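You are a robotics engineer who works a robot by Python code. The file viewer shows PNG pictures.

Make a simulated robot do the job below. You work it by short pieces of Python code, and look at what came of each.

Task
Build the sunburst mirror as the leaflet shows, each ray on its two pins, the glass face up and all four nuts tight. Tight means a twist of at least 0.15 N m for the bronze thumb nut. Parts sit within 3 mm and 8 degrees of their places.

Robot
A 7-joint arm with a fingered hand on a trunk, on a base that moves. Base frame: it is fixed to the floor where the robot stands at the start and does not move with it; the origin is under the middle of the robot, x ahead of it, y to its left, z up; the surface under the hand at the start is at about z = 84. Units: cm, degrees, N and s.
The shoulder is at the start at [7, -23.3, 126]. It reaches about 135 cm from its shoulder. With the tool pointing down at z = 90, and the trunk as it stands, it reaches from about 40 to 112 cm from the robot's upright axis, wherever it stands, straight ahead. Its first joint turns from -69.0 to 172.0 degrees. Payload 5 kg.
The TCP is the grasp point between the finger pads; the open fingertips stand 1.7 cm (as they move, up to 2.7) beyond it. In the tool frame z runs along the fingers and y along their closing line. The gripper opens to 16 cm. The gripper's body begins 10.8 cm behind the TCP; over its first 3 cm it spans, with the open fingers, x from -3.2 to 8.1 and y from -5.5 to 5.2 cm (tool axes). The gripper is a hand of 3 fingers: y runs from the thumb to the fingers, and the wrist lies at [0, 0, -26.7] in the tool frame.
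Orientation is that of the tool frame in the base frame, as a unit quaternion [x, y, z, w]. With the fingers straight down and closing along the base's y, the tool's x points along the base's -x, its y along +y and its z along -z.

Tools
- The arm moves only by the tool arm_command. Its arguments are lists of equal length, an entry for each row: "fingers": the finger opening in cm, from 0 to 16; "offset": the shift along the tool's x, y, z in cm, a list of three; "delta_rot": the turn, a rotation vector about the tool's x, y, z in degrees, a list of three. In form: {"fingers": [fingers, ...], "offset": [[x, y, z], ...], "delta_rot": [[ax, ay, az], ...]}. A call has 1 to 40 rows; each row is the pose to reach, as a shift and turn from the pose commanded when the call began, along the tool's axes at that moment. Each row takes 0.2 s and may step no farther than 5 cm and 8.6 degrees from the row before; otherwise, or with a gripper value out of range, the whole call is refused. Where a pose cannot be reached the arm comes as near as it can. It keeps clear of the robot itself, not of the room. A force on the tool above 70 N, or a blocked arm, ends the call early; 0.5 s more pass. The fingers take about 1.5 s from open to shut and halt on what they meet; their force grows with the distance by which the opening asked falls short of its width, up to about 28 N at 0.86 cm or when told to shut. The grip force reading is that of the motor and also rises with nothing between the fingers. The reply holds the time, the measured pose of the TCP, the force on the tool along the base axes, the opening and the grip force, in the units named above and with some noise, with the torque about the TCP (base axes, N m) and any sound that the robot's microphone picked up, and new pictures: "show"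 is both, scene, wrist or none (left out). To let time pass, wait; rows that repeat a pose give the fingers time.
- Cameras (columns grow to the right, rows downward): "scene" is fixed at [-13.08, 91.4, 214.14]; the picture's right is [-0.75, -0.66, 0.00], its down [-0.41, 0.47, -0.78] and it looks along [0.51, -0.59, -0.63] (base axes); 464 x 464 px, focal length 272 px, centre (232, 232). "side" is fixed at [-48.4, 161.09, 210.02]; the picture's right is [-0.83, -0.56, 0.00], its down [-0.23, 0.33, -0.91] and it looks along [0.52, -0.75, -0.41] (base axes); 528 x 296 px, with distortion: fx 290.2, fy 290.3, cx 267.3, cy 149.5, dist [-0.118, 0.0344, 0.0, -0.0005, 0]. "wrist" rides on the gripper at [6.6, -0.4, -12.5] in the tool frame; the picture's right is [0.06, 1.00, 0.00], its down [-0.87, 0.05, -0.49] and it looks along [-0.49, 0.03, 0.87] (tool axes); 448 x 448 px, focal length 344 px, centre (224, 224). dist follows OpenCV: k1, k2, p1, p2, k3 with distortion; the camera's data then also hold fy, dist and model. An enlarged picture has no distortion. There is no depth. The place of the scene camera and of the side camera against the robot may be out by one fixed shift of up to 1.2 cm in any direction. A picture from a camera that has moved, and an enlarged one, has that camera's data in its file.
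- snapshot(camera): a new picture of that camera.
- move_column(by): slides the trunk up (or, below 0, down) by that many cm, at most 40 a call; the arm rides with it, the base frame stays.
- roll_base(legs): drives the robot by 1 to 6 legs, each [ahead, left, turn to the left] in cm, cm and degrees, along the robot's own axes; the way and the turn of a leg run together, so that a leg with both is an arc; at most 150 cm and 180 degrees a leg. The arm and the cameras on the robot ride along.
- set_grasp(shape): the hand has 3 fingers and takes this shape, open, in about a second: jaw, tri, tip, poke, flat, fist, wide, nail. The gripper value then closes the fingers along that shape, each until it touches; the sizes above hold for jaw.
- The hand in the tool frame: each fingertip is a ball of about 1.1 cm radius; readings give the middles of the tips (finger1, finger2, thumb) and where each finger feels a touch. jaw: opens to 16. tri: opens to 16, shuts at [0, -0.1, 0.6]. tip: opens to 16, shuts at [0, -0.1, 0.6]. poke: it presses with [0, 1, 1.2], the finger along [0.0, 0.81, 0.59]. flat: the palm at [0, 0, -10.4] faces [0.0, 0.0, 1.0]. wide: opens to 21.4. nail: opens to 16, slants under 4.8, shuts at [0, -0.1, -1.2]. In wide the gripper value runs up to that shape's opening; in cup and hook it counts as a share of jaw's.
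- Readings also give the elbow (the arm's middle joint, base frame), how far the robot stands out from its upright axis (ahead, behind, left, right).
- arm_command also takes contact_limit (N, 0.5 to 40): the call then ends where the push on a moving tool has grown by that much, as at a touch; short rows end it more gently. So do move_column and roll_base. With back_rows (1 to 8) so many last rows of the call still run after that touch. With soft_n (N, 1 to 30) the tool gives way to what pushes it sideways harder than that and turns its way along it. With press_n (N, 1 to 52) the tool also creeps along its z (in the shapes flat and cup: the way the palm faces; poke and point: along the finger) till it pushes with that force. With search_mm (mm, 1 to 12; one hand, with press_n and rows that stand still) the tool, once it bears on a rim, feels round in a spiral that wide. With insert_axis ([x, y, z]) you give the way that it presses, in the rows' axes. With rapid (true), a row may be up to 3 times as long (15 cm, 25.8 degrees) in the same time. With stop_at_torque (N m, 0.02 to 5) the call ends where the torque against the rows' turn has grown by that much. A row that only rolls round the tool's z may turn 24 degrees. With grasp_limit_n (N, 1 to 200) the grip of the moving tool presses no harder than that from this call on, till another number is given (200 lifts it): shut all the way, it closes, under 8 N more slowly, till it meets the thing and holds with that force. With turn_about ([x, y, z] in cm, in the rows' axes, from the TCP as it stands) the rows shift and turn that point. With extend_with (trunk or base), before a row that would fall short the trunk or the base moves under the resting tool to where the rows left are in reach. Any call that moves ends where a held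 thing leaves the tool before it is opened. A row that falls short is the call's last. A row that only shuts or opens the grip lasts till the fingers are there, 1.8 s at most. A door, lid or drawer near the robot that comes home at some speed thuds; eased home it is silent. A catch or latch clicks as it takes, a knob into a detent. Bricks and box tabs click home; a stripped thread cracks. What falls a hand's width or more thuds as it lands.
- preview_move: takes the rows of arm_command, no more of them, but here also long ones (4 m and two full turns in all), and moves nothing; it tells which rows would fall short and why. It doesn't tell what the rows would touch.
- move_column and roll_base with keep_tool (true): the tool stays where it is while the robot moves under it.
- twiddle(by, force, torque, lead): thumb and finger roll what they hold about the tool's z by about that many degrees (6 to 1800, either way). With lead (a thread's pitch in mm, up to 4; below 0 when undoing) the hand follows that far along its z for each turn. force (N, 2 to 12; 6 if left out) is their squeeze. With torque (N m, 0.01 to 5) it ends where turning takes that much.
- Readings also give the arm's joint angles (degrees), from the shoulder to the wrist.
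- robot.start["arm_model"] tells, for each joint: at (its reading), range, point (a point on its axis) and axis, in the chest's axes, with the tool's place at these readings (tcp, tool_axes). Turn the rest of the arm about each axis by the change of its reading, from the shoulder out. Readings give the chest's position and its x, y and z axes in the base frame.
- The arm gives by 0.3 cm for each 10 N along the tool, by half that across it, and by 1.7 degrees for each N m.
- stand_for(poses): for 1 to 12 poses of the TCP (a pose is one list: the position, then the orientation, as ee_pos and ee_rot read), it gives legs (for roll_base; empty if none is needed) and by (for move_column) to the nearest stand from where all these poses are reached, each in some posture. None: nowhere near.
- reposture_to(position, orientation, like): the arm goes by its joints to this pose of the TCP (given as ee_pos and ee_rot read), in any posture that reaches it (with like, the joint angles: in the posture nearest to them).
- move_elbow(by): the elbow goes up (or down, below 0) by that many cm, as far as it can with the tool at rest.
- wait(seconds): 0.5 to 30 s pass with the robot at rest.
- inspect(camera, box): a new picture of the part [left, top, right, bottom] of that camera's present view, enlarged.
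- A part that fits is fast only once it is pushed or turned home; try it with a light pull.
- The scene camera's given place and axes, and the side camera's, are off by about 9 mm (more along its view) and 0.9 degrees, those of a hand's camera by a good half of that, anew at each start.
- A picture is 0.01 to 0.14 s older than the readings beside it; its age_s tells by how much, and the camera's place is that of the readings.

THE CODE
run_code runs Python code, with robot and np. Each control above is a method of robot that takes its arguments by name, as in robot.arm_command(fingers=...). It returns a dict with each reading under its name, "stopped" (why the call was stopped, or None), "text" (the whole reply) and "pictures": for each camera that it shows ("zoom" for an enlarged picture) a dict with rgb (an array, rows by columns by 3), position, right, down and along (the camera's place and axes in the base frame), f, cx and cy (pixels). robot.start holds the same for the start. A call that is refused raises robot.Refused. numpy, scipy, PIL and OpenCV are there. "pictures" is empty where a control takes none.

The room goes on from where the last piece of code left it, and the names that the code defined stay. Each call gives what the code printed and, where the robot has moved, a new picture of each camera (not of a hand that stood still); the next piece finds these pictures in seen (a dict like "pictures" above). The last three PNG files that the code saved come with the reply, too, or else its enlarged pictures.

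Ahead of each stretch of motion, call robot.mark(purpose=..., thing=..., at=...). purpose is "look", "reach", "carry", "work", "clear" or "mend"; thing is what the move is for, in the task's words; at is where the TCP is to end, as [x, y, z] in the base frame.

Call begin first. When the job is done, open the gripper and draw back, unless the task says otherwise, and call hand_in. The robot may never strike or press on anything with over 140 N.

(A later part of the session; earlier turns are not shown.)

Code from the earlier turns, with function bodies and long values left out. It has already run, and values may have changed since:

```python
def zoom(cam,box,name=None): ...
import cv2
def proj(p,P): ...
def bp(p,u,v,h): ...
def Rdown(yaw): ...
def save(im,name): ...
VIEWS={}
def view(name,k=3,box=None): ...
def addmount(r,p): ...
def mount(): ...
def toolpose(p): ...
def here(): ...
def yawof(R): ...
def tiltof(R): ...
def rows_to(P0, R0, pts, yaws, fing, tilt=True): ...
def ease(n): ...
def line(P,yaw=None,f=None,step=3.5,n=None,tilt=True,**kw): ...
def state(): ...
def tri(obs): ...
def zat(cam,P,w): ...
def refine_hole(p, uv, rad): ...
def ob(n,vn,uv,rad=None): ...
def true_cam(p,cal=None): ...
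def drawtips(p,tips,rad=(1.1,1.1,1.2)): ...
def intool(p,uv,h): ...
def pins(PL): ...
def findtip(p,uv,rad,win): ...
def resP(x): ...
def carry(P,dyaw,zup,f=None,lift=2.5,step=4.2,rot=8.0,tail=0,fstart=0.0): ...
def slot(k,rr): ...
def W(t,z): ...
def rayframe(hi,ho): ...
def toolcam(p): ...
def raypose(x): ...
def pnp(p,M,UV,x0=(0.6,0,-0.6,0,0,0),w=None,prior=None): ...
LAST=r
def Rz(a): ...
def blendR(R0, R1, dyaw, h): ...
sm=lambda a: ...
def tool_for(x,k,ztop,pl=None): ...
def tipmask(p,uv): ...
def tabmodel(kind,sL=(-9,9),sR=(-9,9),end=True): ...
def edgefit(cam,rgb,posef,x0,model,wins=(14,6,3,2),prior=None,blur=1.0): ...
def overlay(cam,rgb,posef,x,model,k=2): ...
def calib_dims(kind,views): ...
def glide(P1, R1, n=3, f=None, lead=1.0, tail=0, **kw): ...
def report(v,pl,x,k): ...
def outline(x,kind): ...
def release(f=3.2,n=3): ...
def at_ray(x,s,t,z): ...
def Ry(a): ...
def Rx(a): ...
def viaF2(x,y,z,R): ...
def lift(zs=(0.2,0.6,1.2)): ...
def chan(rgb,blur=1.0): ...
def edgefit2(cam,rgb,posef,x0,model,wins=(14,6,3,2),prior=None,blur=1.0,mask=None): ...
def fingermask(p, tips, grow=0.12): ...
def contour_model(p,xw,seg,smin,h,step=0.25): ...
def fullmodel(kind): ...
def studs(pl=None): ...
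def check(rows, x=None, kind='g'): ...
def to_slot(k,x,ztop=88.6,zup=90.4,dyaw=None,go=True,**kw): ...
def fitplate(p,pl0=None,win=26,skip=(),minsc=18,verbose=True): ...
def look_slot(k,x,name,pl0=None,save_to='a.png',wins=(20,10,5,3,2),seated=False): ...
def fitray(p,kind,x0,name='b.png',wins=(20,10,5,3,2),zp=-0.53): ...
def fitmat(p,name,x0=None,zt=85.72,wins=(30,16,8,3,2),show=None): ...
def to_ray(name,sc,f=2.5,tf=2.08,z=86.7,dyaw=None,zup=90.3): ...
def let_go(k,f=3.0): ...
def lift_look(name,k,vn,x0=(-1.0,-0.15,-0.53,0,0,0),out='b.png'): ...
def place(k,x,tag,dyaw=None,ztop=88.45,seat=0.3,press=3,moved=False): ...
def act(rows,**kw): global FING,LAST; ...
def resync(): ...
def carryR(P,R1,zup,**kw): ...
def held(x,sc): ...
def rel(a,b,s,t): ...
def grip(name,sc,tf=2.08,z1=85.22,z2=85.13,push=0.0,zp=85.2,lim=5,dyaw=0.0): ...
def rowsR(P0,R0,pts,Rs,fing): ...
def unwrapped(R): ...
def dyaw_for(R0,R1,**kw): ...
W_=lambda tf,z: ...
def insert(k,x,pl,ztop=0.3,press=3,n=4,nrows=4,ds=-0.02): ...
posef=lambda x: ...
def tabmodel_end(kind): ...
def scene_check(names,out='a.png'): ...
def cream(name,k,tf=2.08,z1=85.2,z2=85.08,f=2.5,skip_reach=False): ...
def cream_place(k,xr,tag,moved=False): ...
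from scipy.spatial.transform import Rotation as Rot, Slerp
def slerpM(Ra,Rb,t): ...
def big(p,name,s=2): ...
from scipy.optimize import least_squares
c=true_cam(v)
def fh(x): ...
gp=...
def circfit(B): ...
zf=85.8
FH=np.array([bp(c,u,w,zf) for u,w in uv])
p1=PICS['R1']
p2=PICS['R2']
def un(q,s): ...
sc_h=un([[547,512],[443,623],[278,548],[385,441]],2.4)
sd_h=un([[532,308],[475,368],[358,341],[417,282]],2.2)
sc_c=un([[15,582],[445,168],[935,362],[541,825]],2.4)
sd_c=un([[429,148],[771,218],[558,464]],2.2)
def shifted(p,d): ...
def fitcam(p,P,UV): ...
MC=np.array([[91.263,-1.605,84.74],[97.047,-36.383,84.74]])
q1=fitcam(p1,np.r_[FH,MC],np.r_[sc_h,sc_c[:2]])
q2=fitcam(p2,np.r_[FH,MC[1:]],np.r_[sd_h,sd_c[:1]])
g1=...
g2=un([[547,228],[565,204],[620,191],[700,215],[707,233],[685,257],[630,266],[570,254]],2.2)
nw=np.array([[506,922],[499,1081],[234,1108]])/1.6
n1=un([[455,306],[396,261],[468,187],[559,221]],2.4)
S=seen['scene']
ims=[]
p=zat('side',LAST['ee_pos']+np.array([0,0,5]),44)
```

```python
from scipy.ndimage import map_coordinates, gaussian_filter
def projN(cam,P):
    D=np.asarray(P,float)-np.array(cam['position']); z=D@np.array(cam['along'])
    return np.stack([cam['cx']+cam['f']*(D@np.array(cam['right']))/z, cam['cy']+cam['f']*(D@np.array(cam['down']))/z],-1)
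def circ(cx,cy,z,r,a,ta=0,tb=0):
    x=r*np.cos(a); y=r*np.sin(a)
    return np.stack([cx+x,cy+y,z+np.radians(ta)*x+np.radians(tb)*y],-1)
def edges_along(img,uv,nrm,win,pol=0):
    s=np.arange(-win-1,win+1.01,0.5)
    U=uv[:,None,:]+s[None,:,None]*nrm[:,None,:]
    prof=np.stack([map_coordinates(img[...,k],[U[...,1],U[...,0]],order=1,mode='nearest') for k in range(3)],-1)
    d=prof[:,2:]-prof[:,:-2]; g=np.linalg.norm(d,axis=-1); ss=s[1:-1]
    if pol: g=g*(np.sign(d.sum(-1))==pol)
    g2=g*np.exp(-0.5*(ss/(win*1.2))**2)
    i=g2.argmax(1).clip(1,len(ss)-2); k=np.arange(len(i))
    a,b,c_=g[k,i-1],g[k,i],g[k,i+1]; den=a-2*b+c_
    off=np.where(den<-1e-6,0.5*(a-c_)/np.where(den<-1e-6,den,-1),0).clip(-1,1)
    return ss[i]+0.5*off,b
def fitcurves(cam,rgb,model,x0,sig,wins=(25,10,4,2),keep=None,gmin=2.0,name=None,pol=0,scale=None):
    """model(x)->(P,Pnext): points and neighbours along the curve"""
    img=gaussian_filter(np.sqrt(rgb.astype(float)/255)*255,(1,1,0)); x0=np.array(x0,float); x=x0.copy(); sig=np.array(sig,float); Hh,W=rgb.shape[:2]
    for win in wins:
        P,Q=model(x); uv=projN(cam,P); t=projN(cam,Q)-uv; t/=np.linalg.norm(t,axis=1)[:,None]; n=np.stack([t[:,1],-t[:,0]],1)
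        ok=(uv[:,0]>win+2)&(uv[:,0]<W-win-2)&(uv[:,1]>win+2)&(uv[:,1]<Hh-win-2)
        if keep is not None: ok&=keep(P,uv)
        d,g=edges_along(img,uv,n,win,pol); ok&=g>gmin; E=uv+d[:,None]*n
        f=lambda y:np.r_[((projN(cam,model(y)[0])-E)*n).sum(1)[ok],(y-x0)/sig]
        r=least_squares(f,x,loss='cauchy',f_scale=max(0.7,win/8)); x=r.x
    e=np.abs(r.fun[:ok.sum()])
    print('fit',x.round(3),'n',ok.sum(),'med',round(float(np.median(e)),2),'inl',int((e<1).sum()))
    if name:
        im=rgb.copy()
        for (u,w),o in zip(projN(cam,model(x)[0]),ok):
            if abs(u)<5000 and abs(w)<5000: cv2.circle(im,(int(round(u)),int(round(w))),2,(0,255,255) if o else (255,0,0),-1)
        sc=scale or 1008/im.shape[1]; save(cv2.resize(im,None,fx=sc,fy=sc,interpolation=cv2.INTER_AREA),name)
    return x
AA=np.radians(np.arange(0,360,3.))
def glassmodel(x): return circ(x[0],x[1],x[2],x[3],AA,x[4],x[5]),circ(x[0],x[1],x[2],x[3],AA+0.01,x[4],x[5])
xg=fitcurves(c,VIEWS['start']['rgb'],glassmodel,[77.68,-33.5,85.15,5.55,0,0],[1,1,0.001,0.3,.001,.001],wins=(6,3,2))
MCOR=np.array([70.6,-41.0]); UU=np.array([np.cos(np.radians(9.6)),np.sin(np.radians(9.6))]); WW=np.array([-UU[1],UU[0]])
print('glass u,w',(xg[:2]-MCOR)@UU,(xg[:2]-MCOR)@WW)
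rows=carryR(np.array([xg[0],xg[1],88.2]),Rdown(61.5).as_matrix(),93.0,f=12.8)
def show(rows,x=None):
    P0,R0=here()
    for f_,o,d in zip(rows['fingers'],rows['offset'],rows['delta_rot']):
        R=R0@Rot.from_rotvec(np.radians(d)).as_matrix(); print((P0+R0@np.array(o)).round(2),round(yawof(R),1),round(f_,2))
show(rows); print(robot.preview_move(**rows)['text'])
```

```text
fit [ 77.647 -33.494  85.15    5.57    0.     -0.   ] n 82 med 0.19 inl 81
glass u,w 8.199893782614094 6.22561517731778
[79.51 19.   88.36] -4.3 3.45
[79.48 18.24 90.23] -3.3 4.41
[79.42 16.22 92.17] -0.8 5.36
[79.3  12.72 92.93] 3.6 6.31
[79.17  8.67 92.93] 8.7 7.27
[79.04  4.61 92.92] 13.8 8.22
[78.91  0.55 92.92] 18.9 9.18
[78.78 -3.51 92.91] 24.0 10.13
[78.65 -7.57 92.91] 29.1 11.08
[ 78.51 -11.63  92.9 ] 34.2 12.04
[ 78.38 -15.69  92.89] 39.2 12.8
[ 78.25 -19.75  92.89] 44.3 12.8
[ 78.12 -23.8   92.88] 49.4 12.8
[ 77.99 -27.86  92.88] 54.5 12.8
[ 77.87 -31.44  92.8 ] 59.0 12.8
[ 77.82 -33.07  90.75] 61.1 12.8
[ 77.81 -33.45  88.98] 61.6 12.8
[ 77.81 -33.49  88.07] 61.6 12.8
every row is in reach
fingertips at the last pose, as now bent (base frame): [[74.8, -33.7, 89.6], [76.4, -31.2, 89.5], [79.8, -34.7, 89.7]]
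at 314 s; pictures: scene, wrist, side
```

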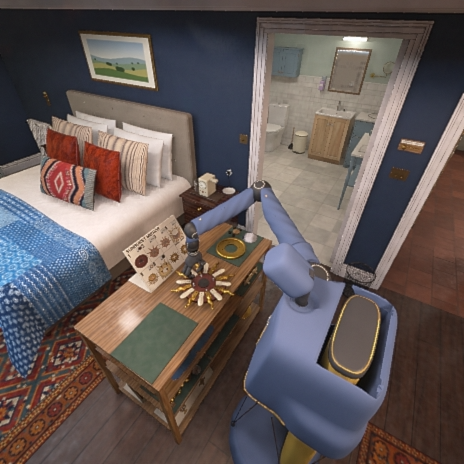

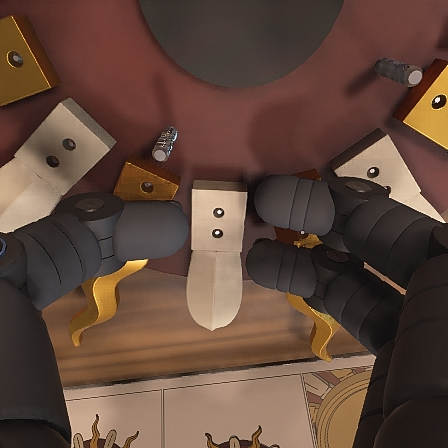

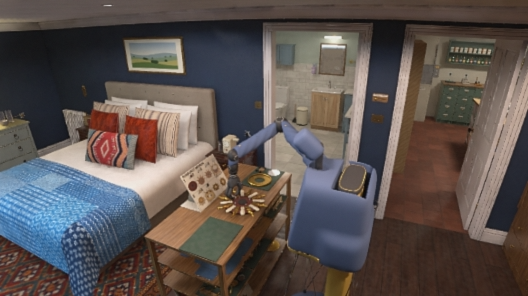

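```python
goal=np.array([xg[0],xg[1],88.0])
rows=carryR(goal,Rdown(61.5).as_matrix(),92.8,f=12.6)
n=len(rows['fingers']); rows['fingers']=[float(round(a,2)) for a in np.interp(np.arange(n),[1,11],[2.5,12.6])]
robot.mark(purpose='reach',thing='glass',at=[float(a) for a in goal])
r=act(rows); state()
v=view('gl1',3); cg=true_cam(v)
xg1=fitcurves(cg,v['rgb'],glassmodel,[77.65,-33.5,85.15,5.55,0,0],[2,2,0.001,0.3,.001,.001],name='a.png')
p=zat('side',np.array(LAST['ee_pos'])+np.array([0,0,2]),40); big(p,'b.png',2)
```

```text
t 318.1 stop None P [ 77.64 -33.52  88.18] yaw 61.34 tilt [-0.02  0.01] F [0.2, -0.7, -0.3] T [-0.06, -0.01, 0.0] open 12.44 gf 0.0 q [123.5, 75.6, -134.7, 85.2, -78.5, 8.5, -44.0]
   tips [[1.58, 7.27, 0.64], [-1.52, 7.34, 0.6], [0.03, -7.51, 0.44]] {}
fit [ 77.582 -33.589  85.15    5.591   0.      0.   ] n 120 med 0.49 inl 106
at 318 s; pictures: scene, wrist, side, a.png, b.png
```

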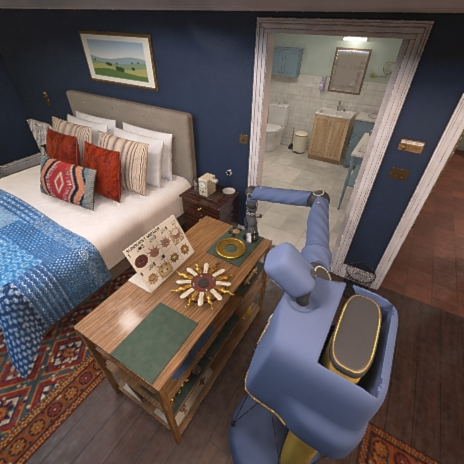

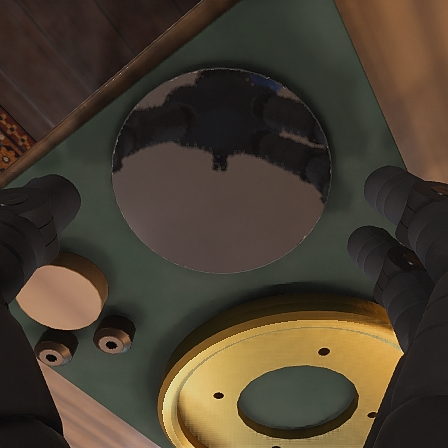

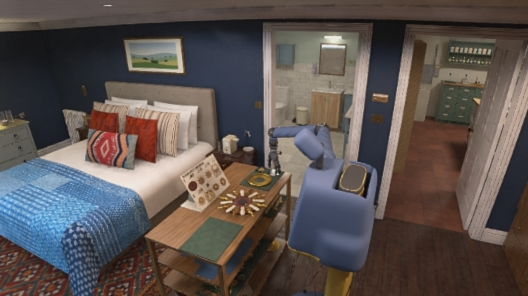

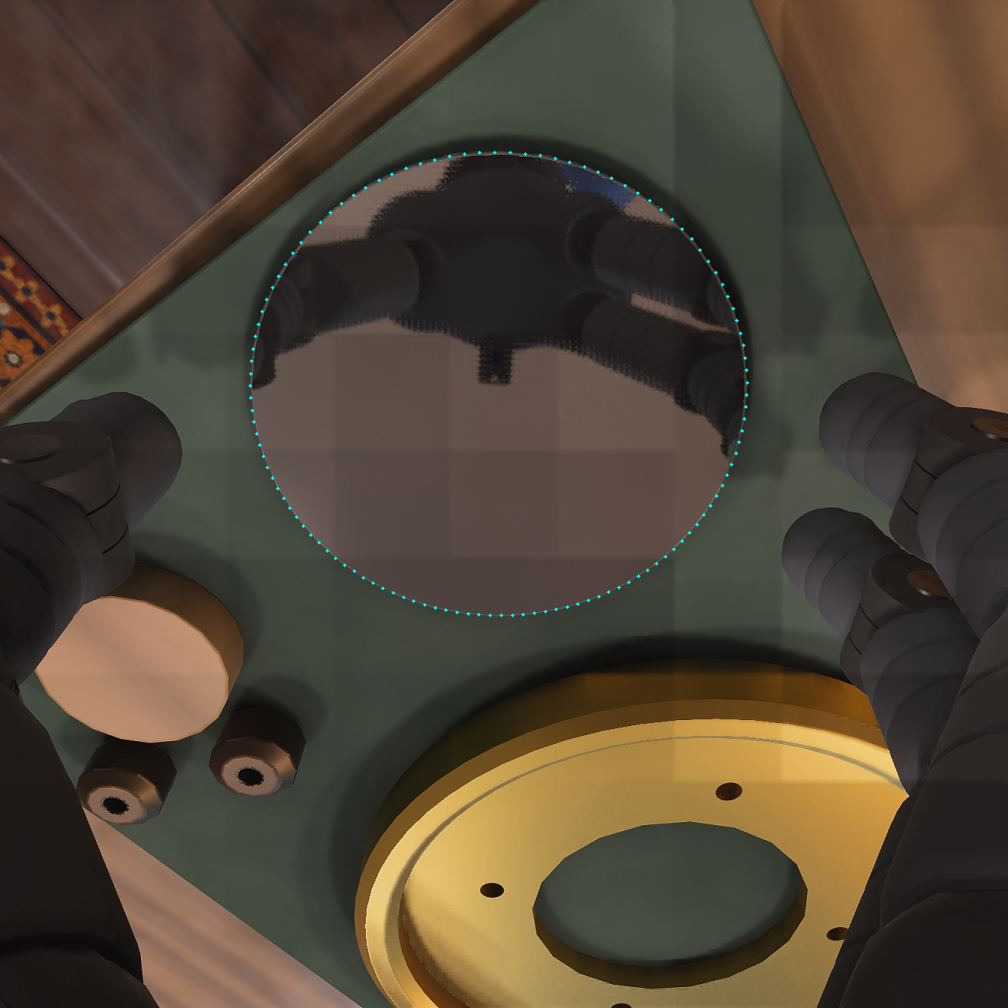

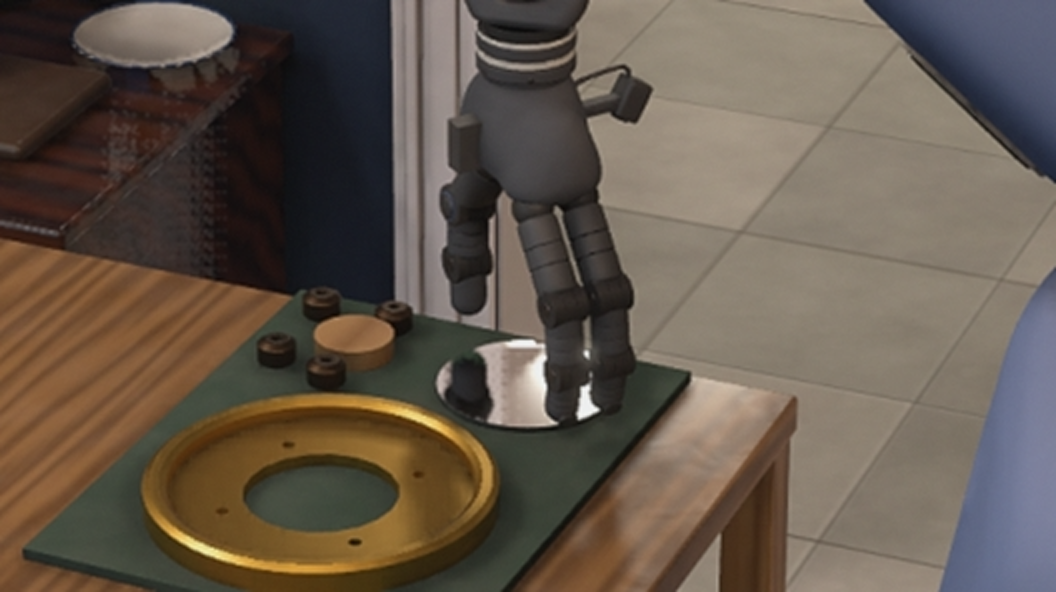

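```python
s=1344/1008
for h in (85.0,85.15,85.3,85.45,85.6):
    a=fitcurves(cg,v['rgb'],glassmodel,[77.6,-33.55,h,5.55,0,0],[2,2,0.001,0.3,.001,.001],wins=(8,4,2))
    b=fitcurves(c,VIEWS['start']['rgb'],glassmodel,[77.68-0.17*(h-85.15),-33.5+0.5*(h-85.15),h,5.55,0,0],[1,1,0.001,0.3,.001,.001],wins=(6,3,2))
E1=np.array([bp(cg,u*s,w*s,84.74) for u,w in [(0,424),(250,229),(541,0)]]); print('mat right',E1)
E2=np.array([bp(cg,u*s,w*s,84.74) for u,w in [(751,0),(830,186),(912,378)]]); print('mat near',E2)
E3=np.array([bp(cg,u*s,w*s,84.25) for u,w in [(0,393),(230,190),(452,0)]]); print('table right',E3)
z=zoom('wrist',[170,40,270,140]); big(z,'a.png',2)
z=zoom('wrist',[280,110,420,250]); big(z,'b.png',2)
z=zoom('wrist',[0,110,140,250]); big(z,'c.png',2)
```

```text
fit [ 77.611 -33.529  85.      5.643   0.      0.   ] n 120 med 0.53 inl 102
fit [ 77.673 -33.571  85.      5.593   0.     -0.   ] n 82 med 0.19 inl 81
fit [ 77.582 -33.588  85.15    5.591   0.      0.   ] n 120 med 0.51 inl 104
fit [ 77.647 -33.494  85.15    5.57    0.     -0.   ] n 82 med 0.19 inl 81
fit [ 77.553 -33.648  85.3     5.539   0.      0.   ] n 120 med 0.52 inl 103
fit [ 77.621 -33.417  85.3     5.547   0.     -0.   ] n 82 med 0.19 inl 81
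fit [ 77.524 -33.707  85.45    5.488   0.      0.   ] n 120 med 0.53 inl 105
fit [ 77.595 -33.34   85.45    5.523   0.     -0.   ] n 82 med 0.19 inl 81
fit [ 77.495 -33.766  85.6     5.436   0.      0.   ] n 120 med 0.51 inl 102
fit [ 77.57  -33.263  85.6     5.5     0.     -0.   ] n 82 med 0.19 inl 81
mat right [[ 88.374 -38.179  84.74 ]
 [ 80.536 -39.438  84.74 ]
 [ 73.511 -40.593  84.74 ]]
mat near [[ 70.065 -39.021  84.74 ]
 [ 69.471 -35.312  84.74 ]
 [ 68.693 -30.501  84.74 ]]
table right [[ 88.216 -38.746  84.25 ]
 [ 80.657 -40.247  84.25 ]
 [ 74.989 -41.298  84.25 ]]
at 318 s; pictures: a.png, b.png, c.png
```

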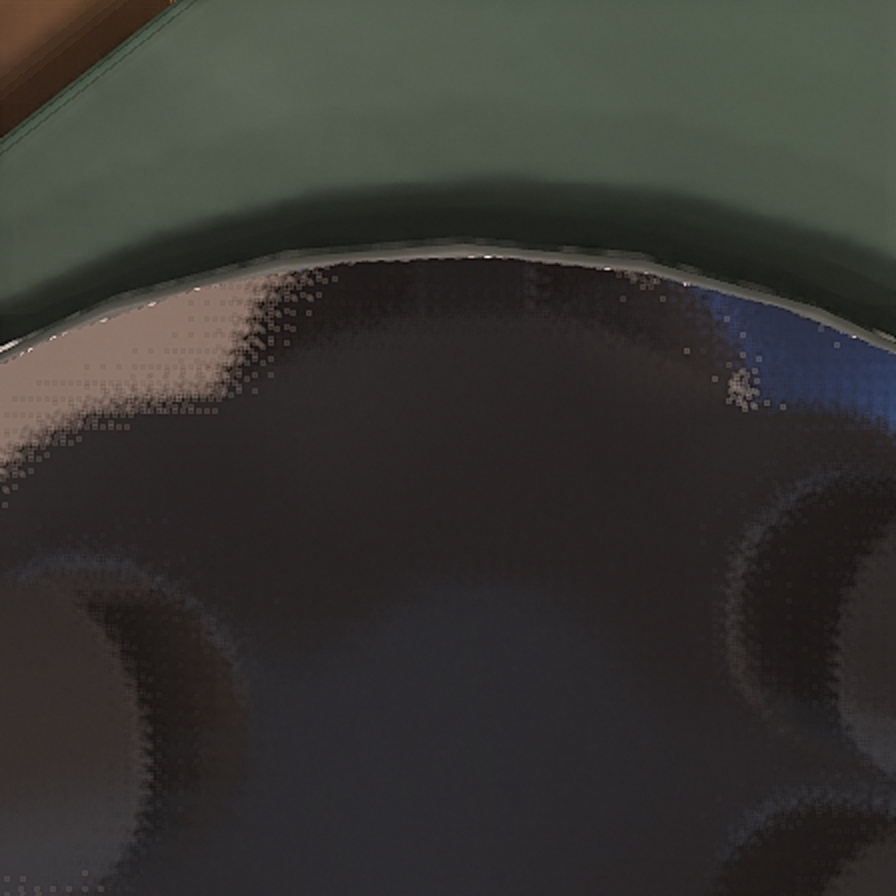

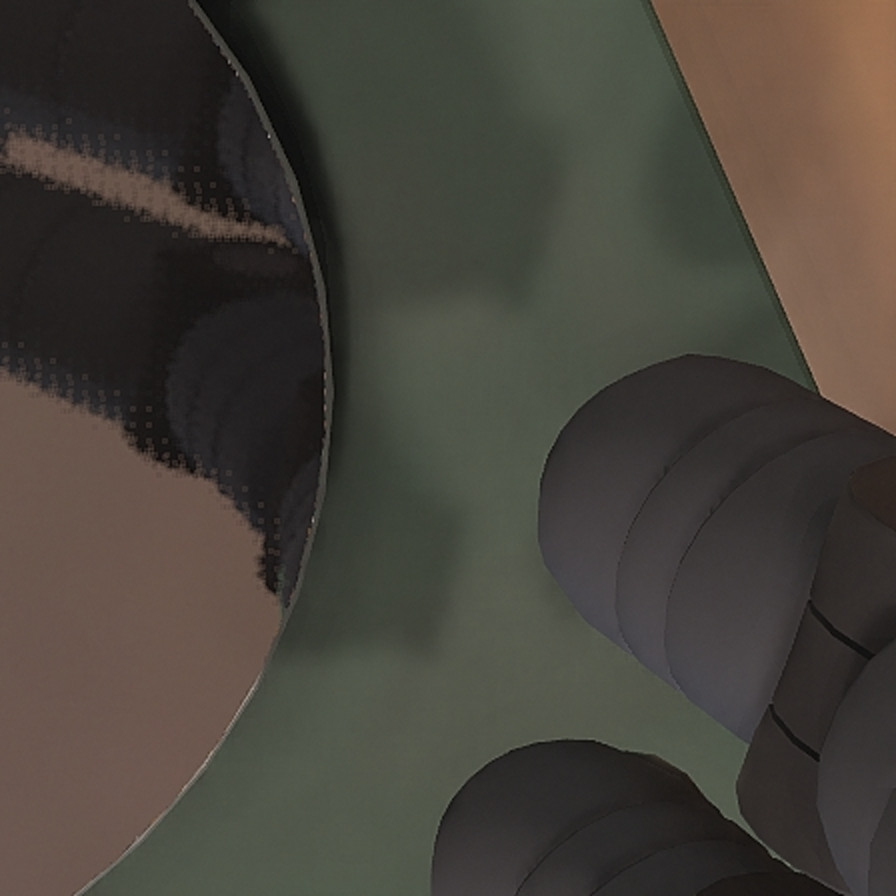

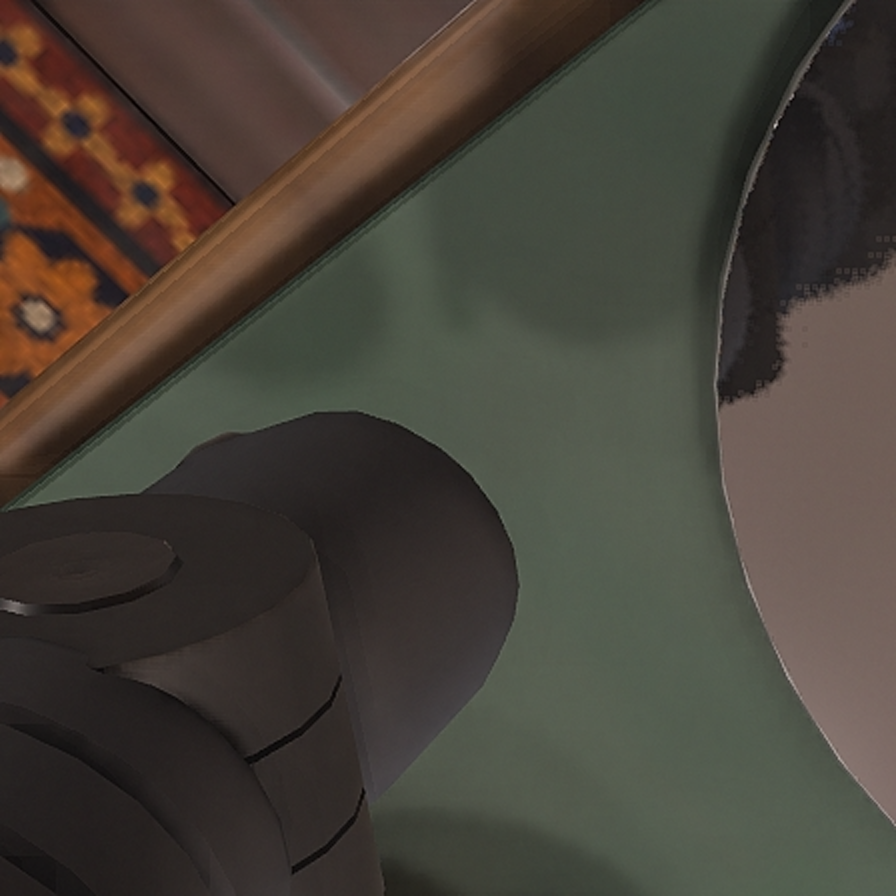

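```python
MCOR=np.array([70.40,-41.10]); UU=np.array([np.cos(np.radians(9.2)),np.sin(np.radians(9.2))]); WW=np.array([-UU[1],UU[0]])
G0=np.array([77.585,-33.585]); print((G0-MCOR)@UU,(G0-MCOR)@WW)
P0,R0=here(); Pv,Rv=toolpose(v); print(P0,Pv)
R1=Rdown(57.5).as_matrix()
tgt=np.r_[G0+(P0-Pv)[:2],86.2]
zs=[87.6,87.15,86.8,86.6,86.4,86.2]
pts=[np.r_[tgt[:2],z] for z in zs]
Rs=[slerpM(R0,R1,min(1,(i+1)/3)) for i in range(6)]
rows=rowsR(P0,R0,pts,Rs,[12.2,11.8,11.5,11.5,11.5,11.5])
robot.mark(purpose='reach',thing='glass',at=[float(tgt[0]),float(tgt[1]),86.45])
r=act(rows,contact_limit=3.5); state()
v=view('gl2',3); cg=true_cam(v)
def keepfing(v,extra=0.15):
    tc=toolcam(v); T=np.array(v['tips'],float); tu=projN(tc,T); dist=(T-np.array(tc['position']))@np.array(tc['along']); rad=tc['f']*(1.2+extra)/dist
    def keep(P,uv):
        ok=np.ones(len(uv),bool)
        for i in range(3):
            sg=np.sign(T[i,1])
            for k in range(0,5):
                C=T[i]+np.array([0,sg*0.25*k,-0.9*k]); u=projN(tc,C[None])[0]; rr=tc['f']*(1.2+extra)/((C-np.array(tc['position']))@np.array(tc['along']))
                ok&=np.linalg.norm(uv-u,axis=1)>rr
        return ok
    return keep
xg2=fitcurves(cg,v['rgb'],glassmodel,[*G0,85.15,5.57,0,0],[2,2,0.5,0.001,.001,.001],name='a.png',keep=keepfing(v))
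Pv,Rv=toolpose(v); print('glass in tool',Rv.T@(xg2[:3]-Pv))
```

```text
8.294081190053546 6.269582698457673
[ 77.641 -33.519  88.179] [ 77.641 -33.519  88.179]
t 319.9 stop stopped in row 6: the force on the tool changed by as much as was asked; the commanded pose now lies on the row's line, as far along as the tool got P [ 77.51 -33.52  86.61] yaw 57.72 tilt [-0.13  0.03] F [1.6, 0.3, 1.5] T [0.05, 0.01, -0.03] open 11.44 gf 0.1 q [121.4, 75.6, -134.2, 84.8, -77.0, 8.2, -40.5]
   tips [[1.47, 6.78, 0.51], [-1.56, 6.76, 0.62], [0.01, -6.97, 0.53]] {'touch': [None, [-1.53, 7.18, 1.86], None]}
fit [ 77.408 -33.478  85.211   5.57    0.      0.   ] n 120 med 0.53 inl 89
glass in tool [0.014 0.107 1.403]
at 320 s; pictures: scene, wrist, side, a.png
```

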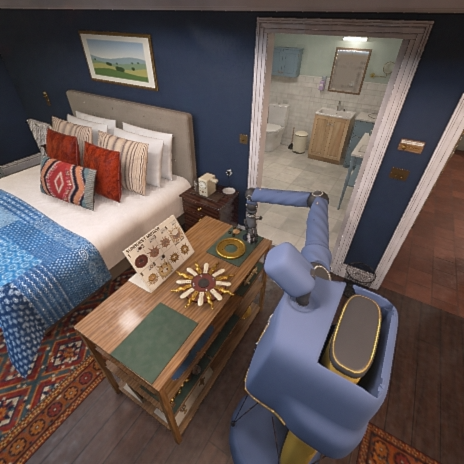

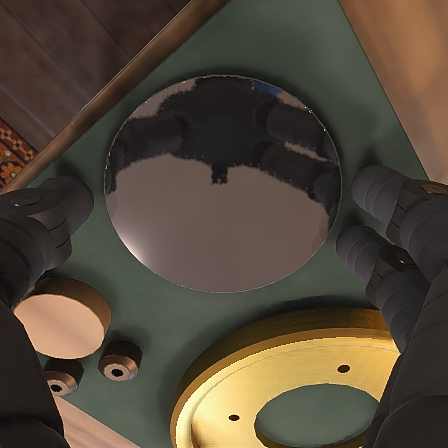

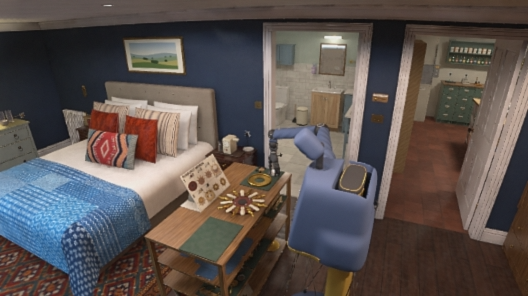

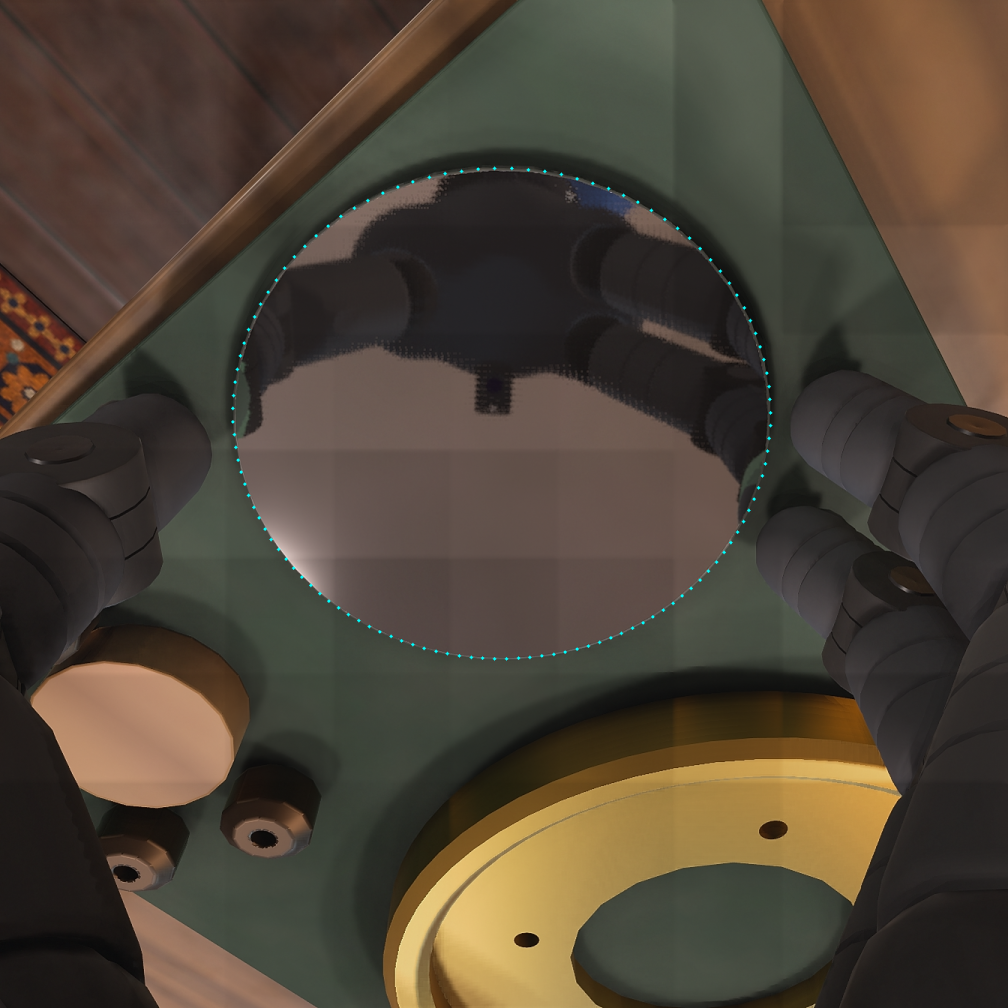

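```python
robot.mark(purpose='reach',thing='glass',at=[77.5,-33.5,86.6])
r=act(dict(fingers=[10.8,10.2,9.7,9.7],offset=[[0,0.05,-0.02]]*4,delta_rot=[[0,0,0]]*4),grasp_limit_n=3.5); state()
v=view('gl3',3); tc=toolcam(v)
def glass_tool(v,x0,name='a.png',free=True,wins=(16,8,4,2)):
    tc=toolcam(v)
    x=fitcurves(tc,v['rgb'],glassmodel,x0,[2,2,1,0.001,10 if free else .001,10 if free else .001],name=name,keep=keepfing(v),wins=wins)
    return x
xt=glass_tool(v,[0,0,1.4,5.57,0,0])
```

```text
t 322.2 stop None P [ 77.51 -33.49  86.62] yaw 57.88 tilt [-0.03 -0.14] F [-0.6, -0.1, 1.7] T [0.04, -0.04, 0.0] open 9.51 gf 1.6 q [121.5, 75.7, -134.2, 85.2, -77.0, 7.9, -40.4]
   tips [[1.55, 5.79, 0.62], [-1.55, 5.81, 0.56], [0.01, -5.87, 0.47]] {'mean force': [0.05, -0.1, 0.98], 'touch': [[1.33, 5.35, 1.51], [-1.4, 5.39, 1.46], [-0.01, -5.51, 1.51]]}
fit [0.017 0.055 1.557 5.57  0.977 0.085] n 96 med 0.26 inl 85
at 322 s; pictures: scene, wrist, side, a.png
```

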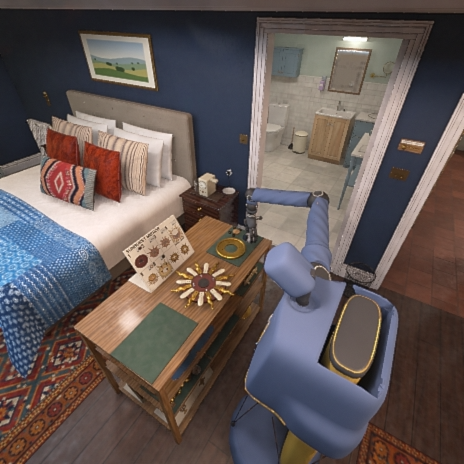

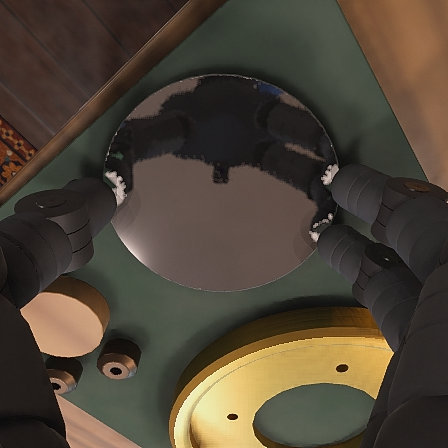

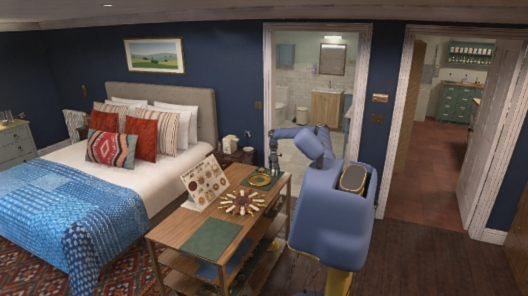

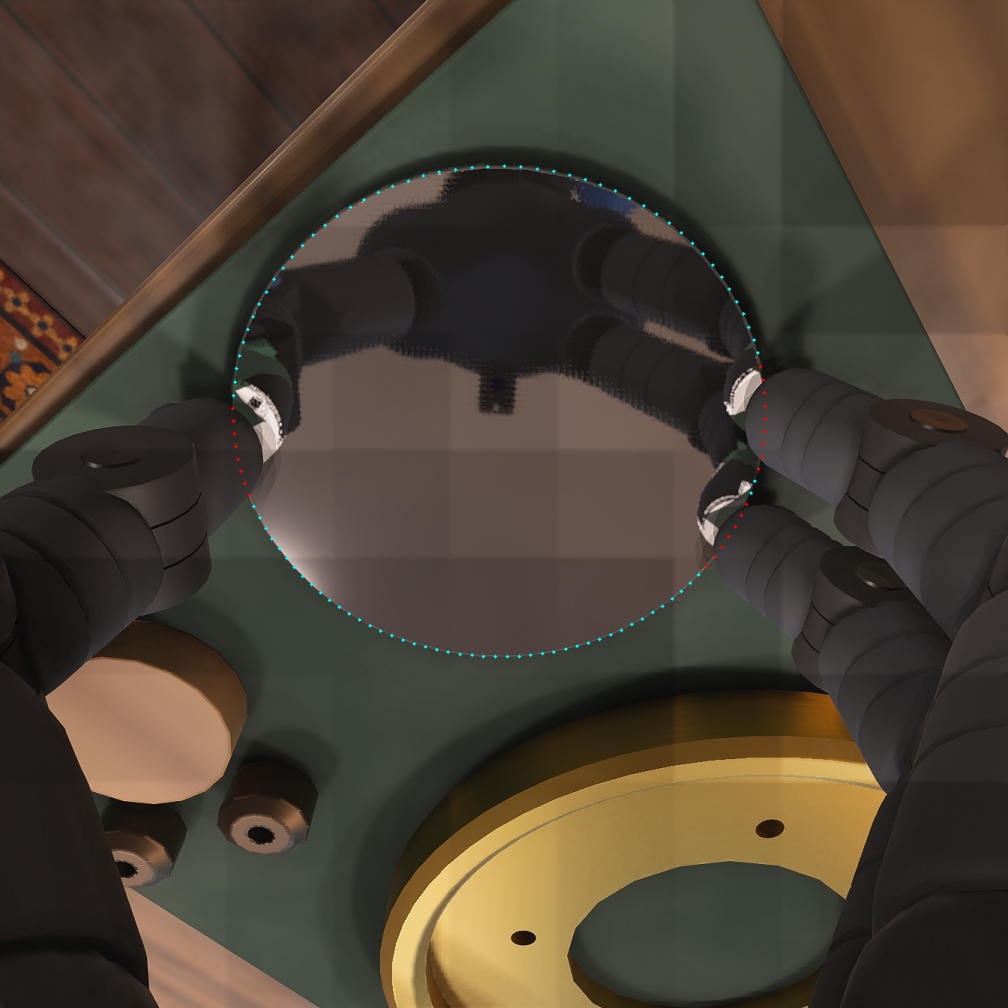

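```python
r=act(dict(fingers=[9.2,8.7,8.2,7.8,7.8],offset=[[0,0,0]]*5,delta_rot=[[0,0,0]]*5),grasp_limit_n=9); state()
v=view('gl4',3)
xt=glass_tool(v,[0,0.05,1.55,5.57,0,0],free=False)
```

```text
t 324.2 stop None P [ 77.56 -33.47  86.87] yaw 57.83 tilt [-0.15 -0.12] F [-0.5, 1.1, 4.5] T [0.11, 0.16, 0.02] open 8.04 gf 7.5 q [121.5, 75.6, -134.2, 84.9, -77.2, 8.3, -40.5]
   tips [[1.47, 5.3, 0.6], [-1.55, 5.3, 0.65], [-0.05, -4.96, 0.48]] {'mean force': [-1.06, 0.84, 3.99], 'touch': [[1.1, 5.42, 1.65], [-1.1, 5.44, 1.72], [-0.58, -5.65, 1.71]]}
fit [ 0.002 -0.021  1.606  5.57   0.     0.   ] n 89 med 0.61 inl 61
at 324 s; pictures: scene, wrist, side, a.png
```

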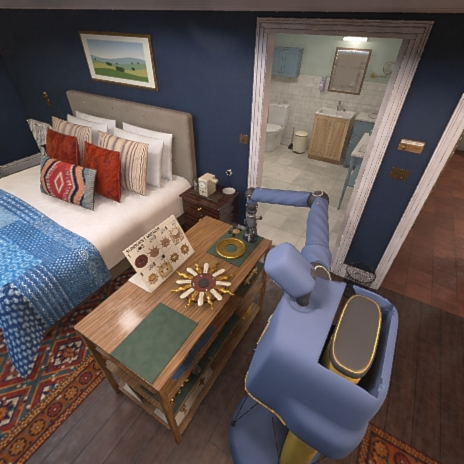

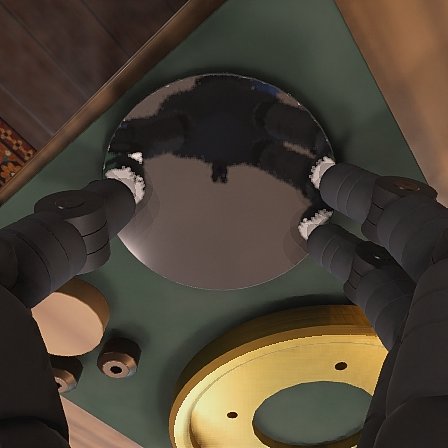

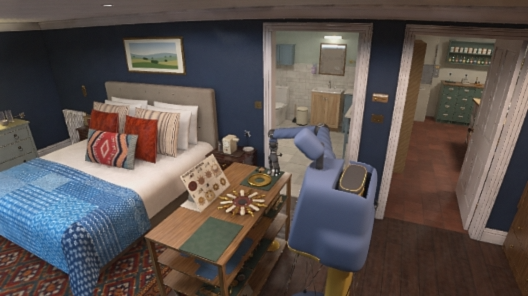

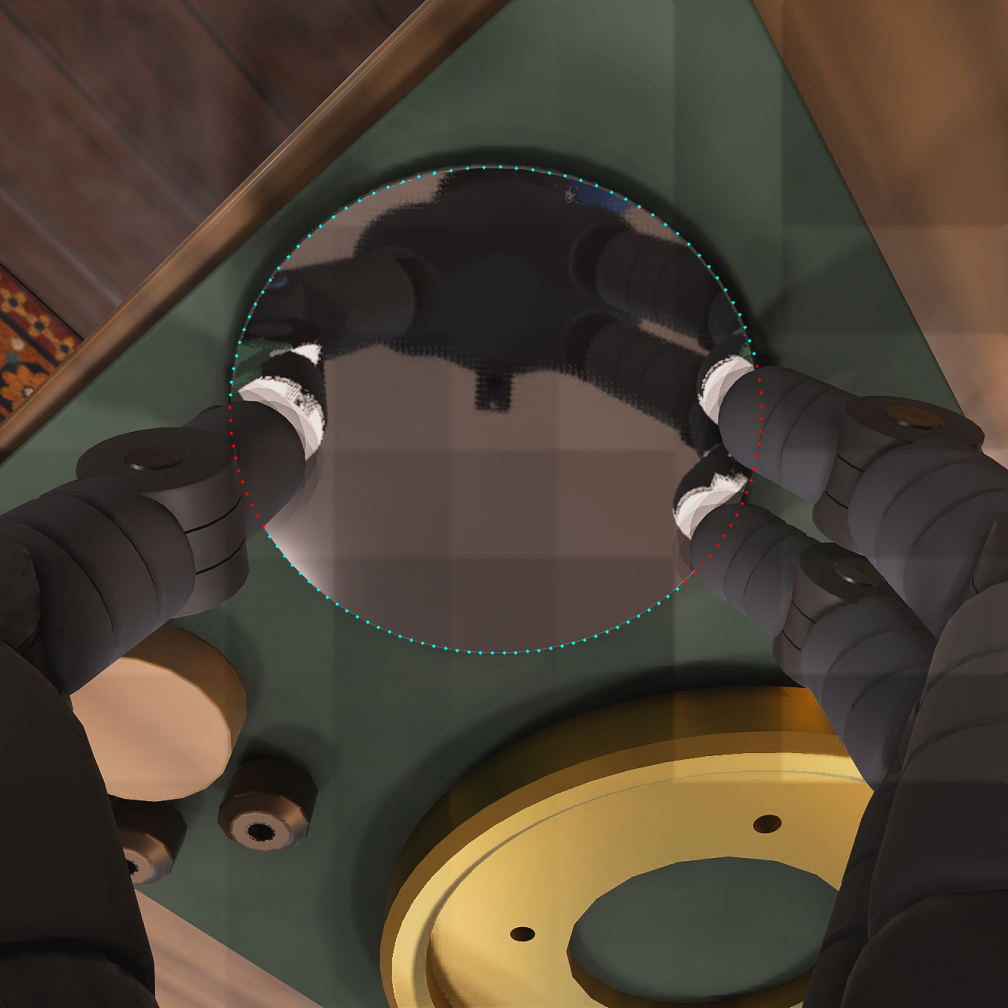

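```python
robot.mark(purpose='carry',thing='glass',at=[77.55,-33.5,87.3])
r=act(dict(fingers=[7.8]*4,offset=[[0,0,-z] for z in (0.1,0.25,0.45,0.7)],delta_rot=[[0,0,0]]*4)); state(); print(r['text'][-300:])
v=view('gl5',3)
xt=glass_tool(v,[0,0.0,1.65,5.57,0,0],free=True)
```

```text
t 325.4 stop None P [ 77.44 -33.68  87.4 ] yaw 57.90 tilt [ 0.06 -0.11] F [0.3, -0.3, -0.9] T [0.03, 0.02, 0.01] open 8.05 gf 8.6 q [122.0, 75.8, -133.9, 85.1, -77.8, 7.9, -40.5]
   tips [[1.47, 5.3, 0.6], [-1.55, 5.3, 0.65], [-0.05, -4.96, 0.48]] {'touch': [[1.02, 5.44, 1.77], [-0.9, 5.44, 1.71], [-0.67, -5.63, 1.62]]}
allow a turn about the tool's z of: [210.0, -130.0]
trunk travel left (down, up): [-64.8, 29.2]
robot x, y, heading: [0.34, 32.71, 9.9]
stands out: [72.4, 28.0, 28.0, 86.6]
chest position: [0.67, 32.36, 125.69]
chest axes: [[0.9849, 0.1732, -0.0031], [-0.1732, 0.9849, 0.0067], [0.0043, -0.006, 1.0]]
fit [ 0.003 -0.023  1.703  5.57   1.121  0.591] n 89 med 0.22 inl 83
at 325 s; pictures: scene, wrist, side, a.png
```

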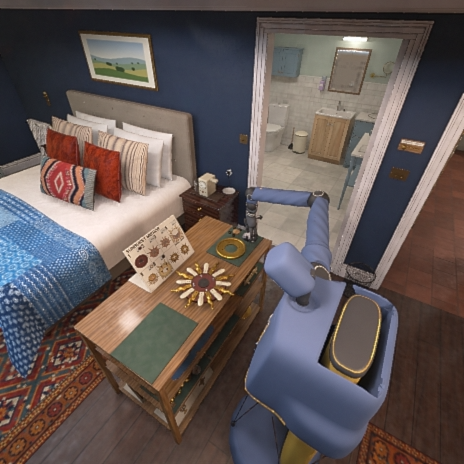

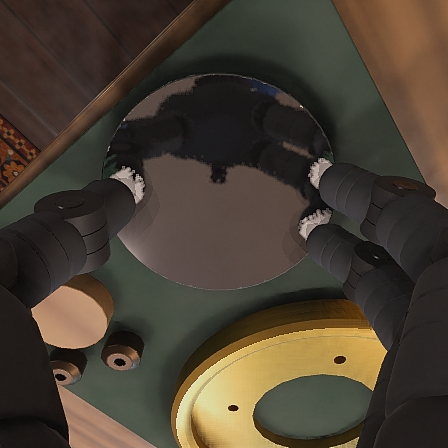

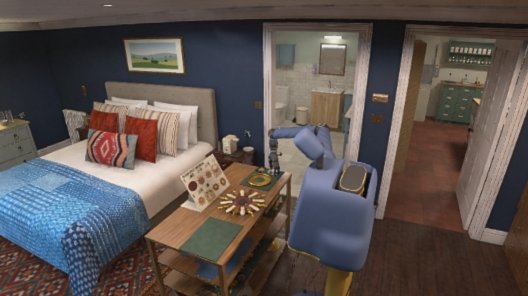

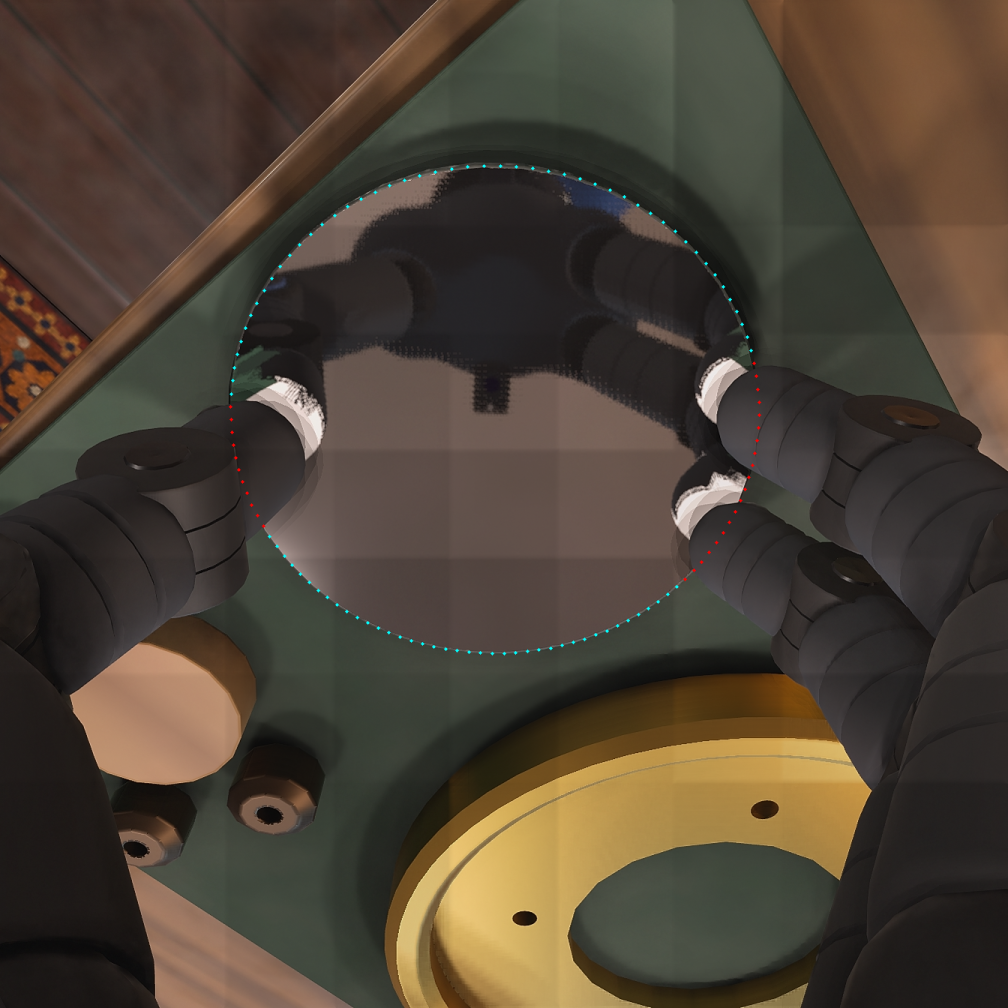

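```python
for n in ('gl2','gl3','gl4','gl5'):
    vv=VIEWS[n]; x=glass_tool(vv,[0,0.0,1.65,5.57,1,0],free=True,name=None,wins=(10,5,3,2)); print(n,'thumb side z',x[2]-np.radians(x[5])*5.57,'finger side z',x[2]+np.radians(x[5])*5.57)
z=zoom('wrist',[70,150,160,240]); big(z,'a.png',2)
p=zat('side',np.array(LAST['ee_pos'])+np.array([0,0,0]),30); big(p,'b.png',2)
```

```text
fit [ 0.018  0.101  1.44   5.57   0.602 -0.13 ] n 120 med 0.33 inl 111
gl2 thumb side z 1.45271292811154 finger side z 1.42734539469686
fit [0.018 0.054 1.556 5.57  0.972 0.088] n 96 med 0.26 inl 85
gl3 thumb side z 1.547483944835163 finger side z 1.5645478833532203
fit [ 0.012 -0.014  1.682  5.57   1.036  0.363] n 89 med 0.28 inl 78
gl4 thumb side z 1.6463756644594527 finger side z 1.7168845227392953
fit [ 0.004 -0.023  1.702  5.57   1.114  0.592] n 89 med 0.25 inl 81
gl5 thumb side z 1.644950267353306 finger side z 1.7600325303527422
at 325 s; pictures: a.png, b.png
```

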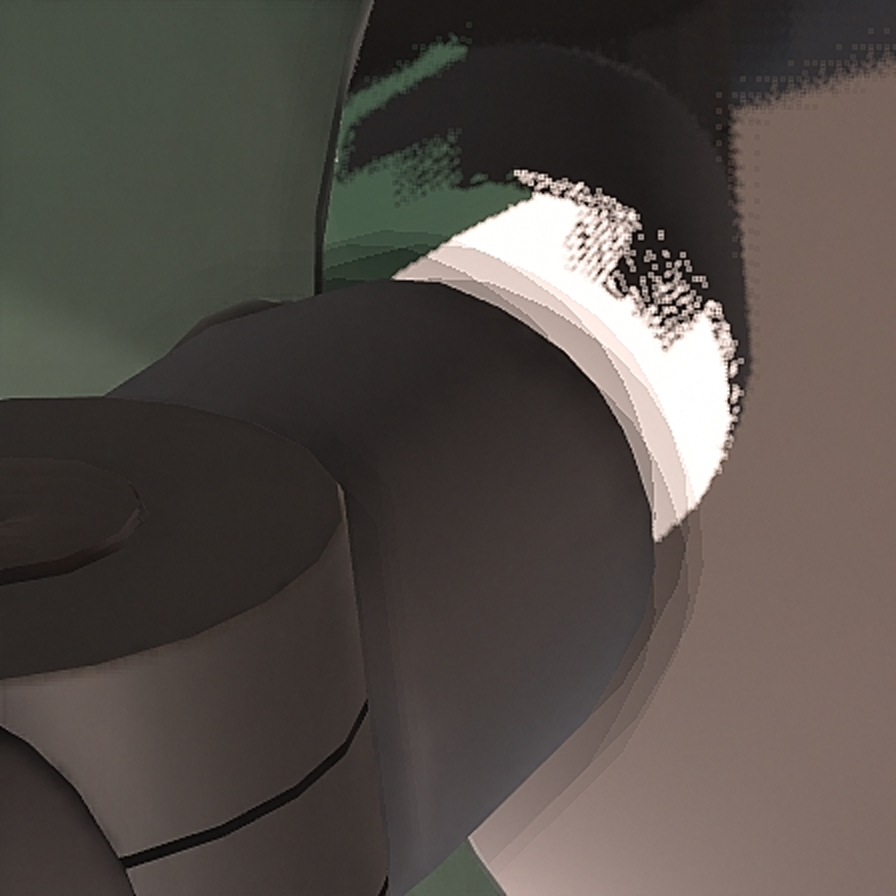

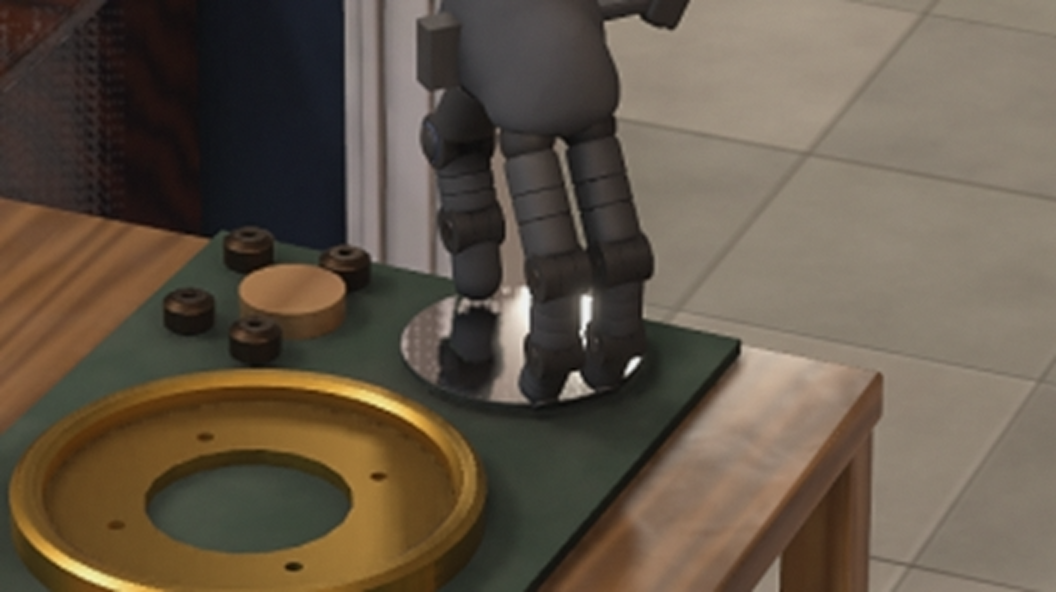

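```python
r=robot.wait(seconds=2.0); LAST=r; state()
v=view('gl6',3)
x=glass_tool(v,[0,0.0,1.7,5.57,1,0.5],free=True,name=None,wins=(10,5,3,2)); print('thumb side z',x[2]-np.radians(x[5])*5.57,'finger side z',x[2]+np.radians(x[5])*5.57)
a=cv2.cvtColor(VIEWS['gl5']['rgb'],cv2.COLOR_RGB2GRAY).astype(float); b=cv2.cvtColor(v['rgb'],cv2.COLOR_RGB2GRAY).astype(float)
save(np.clip(128+3*(b-a),0,255).astype(np.uint8)[150:950,200:1150,None].repeat(3,2),'a.png')
```

```text
t 327.4 stop None P [ 77.43 -33.69  87.37] yaw 57.91 tilt [ 0.03 -0.13] F [-0.5, 0.8, -1.5] T [-0.02, -0.01, -0.01] open 8.05 gf 8.5 q [121.9, 75.8, -133.9, 85.1, -77.8, 7.9, -40.5]
   tips [[1.47, 5.3, 0.6], [-1.55, 5.3, 0.65], [-0.05, -4.96, 0.48]] {'mean force': [0.13, 0.05, -0.79], 'touch': [[1.06, 5.34, 1.83], [-0.95, 5.43, 1.8], [-0.65, -5.63, 1.67]]}
fit [ 0.005 -0.023  1.703  5.57   1.108  0.601] n 89 med 0.19 inl 81
thumb side z 1.6441371053429614 finger side z 1.7609704226247367
at 327 s; pictures: scene, wrist, side, a.png
```

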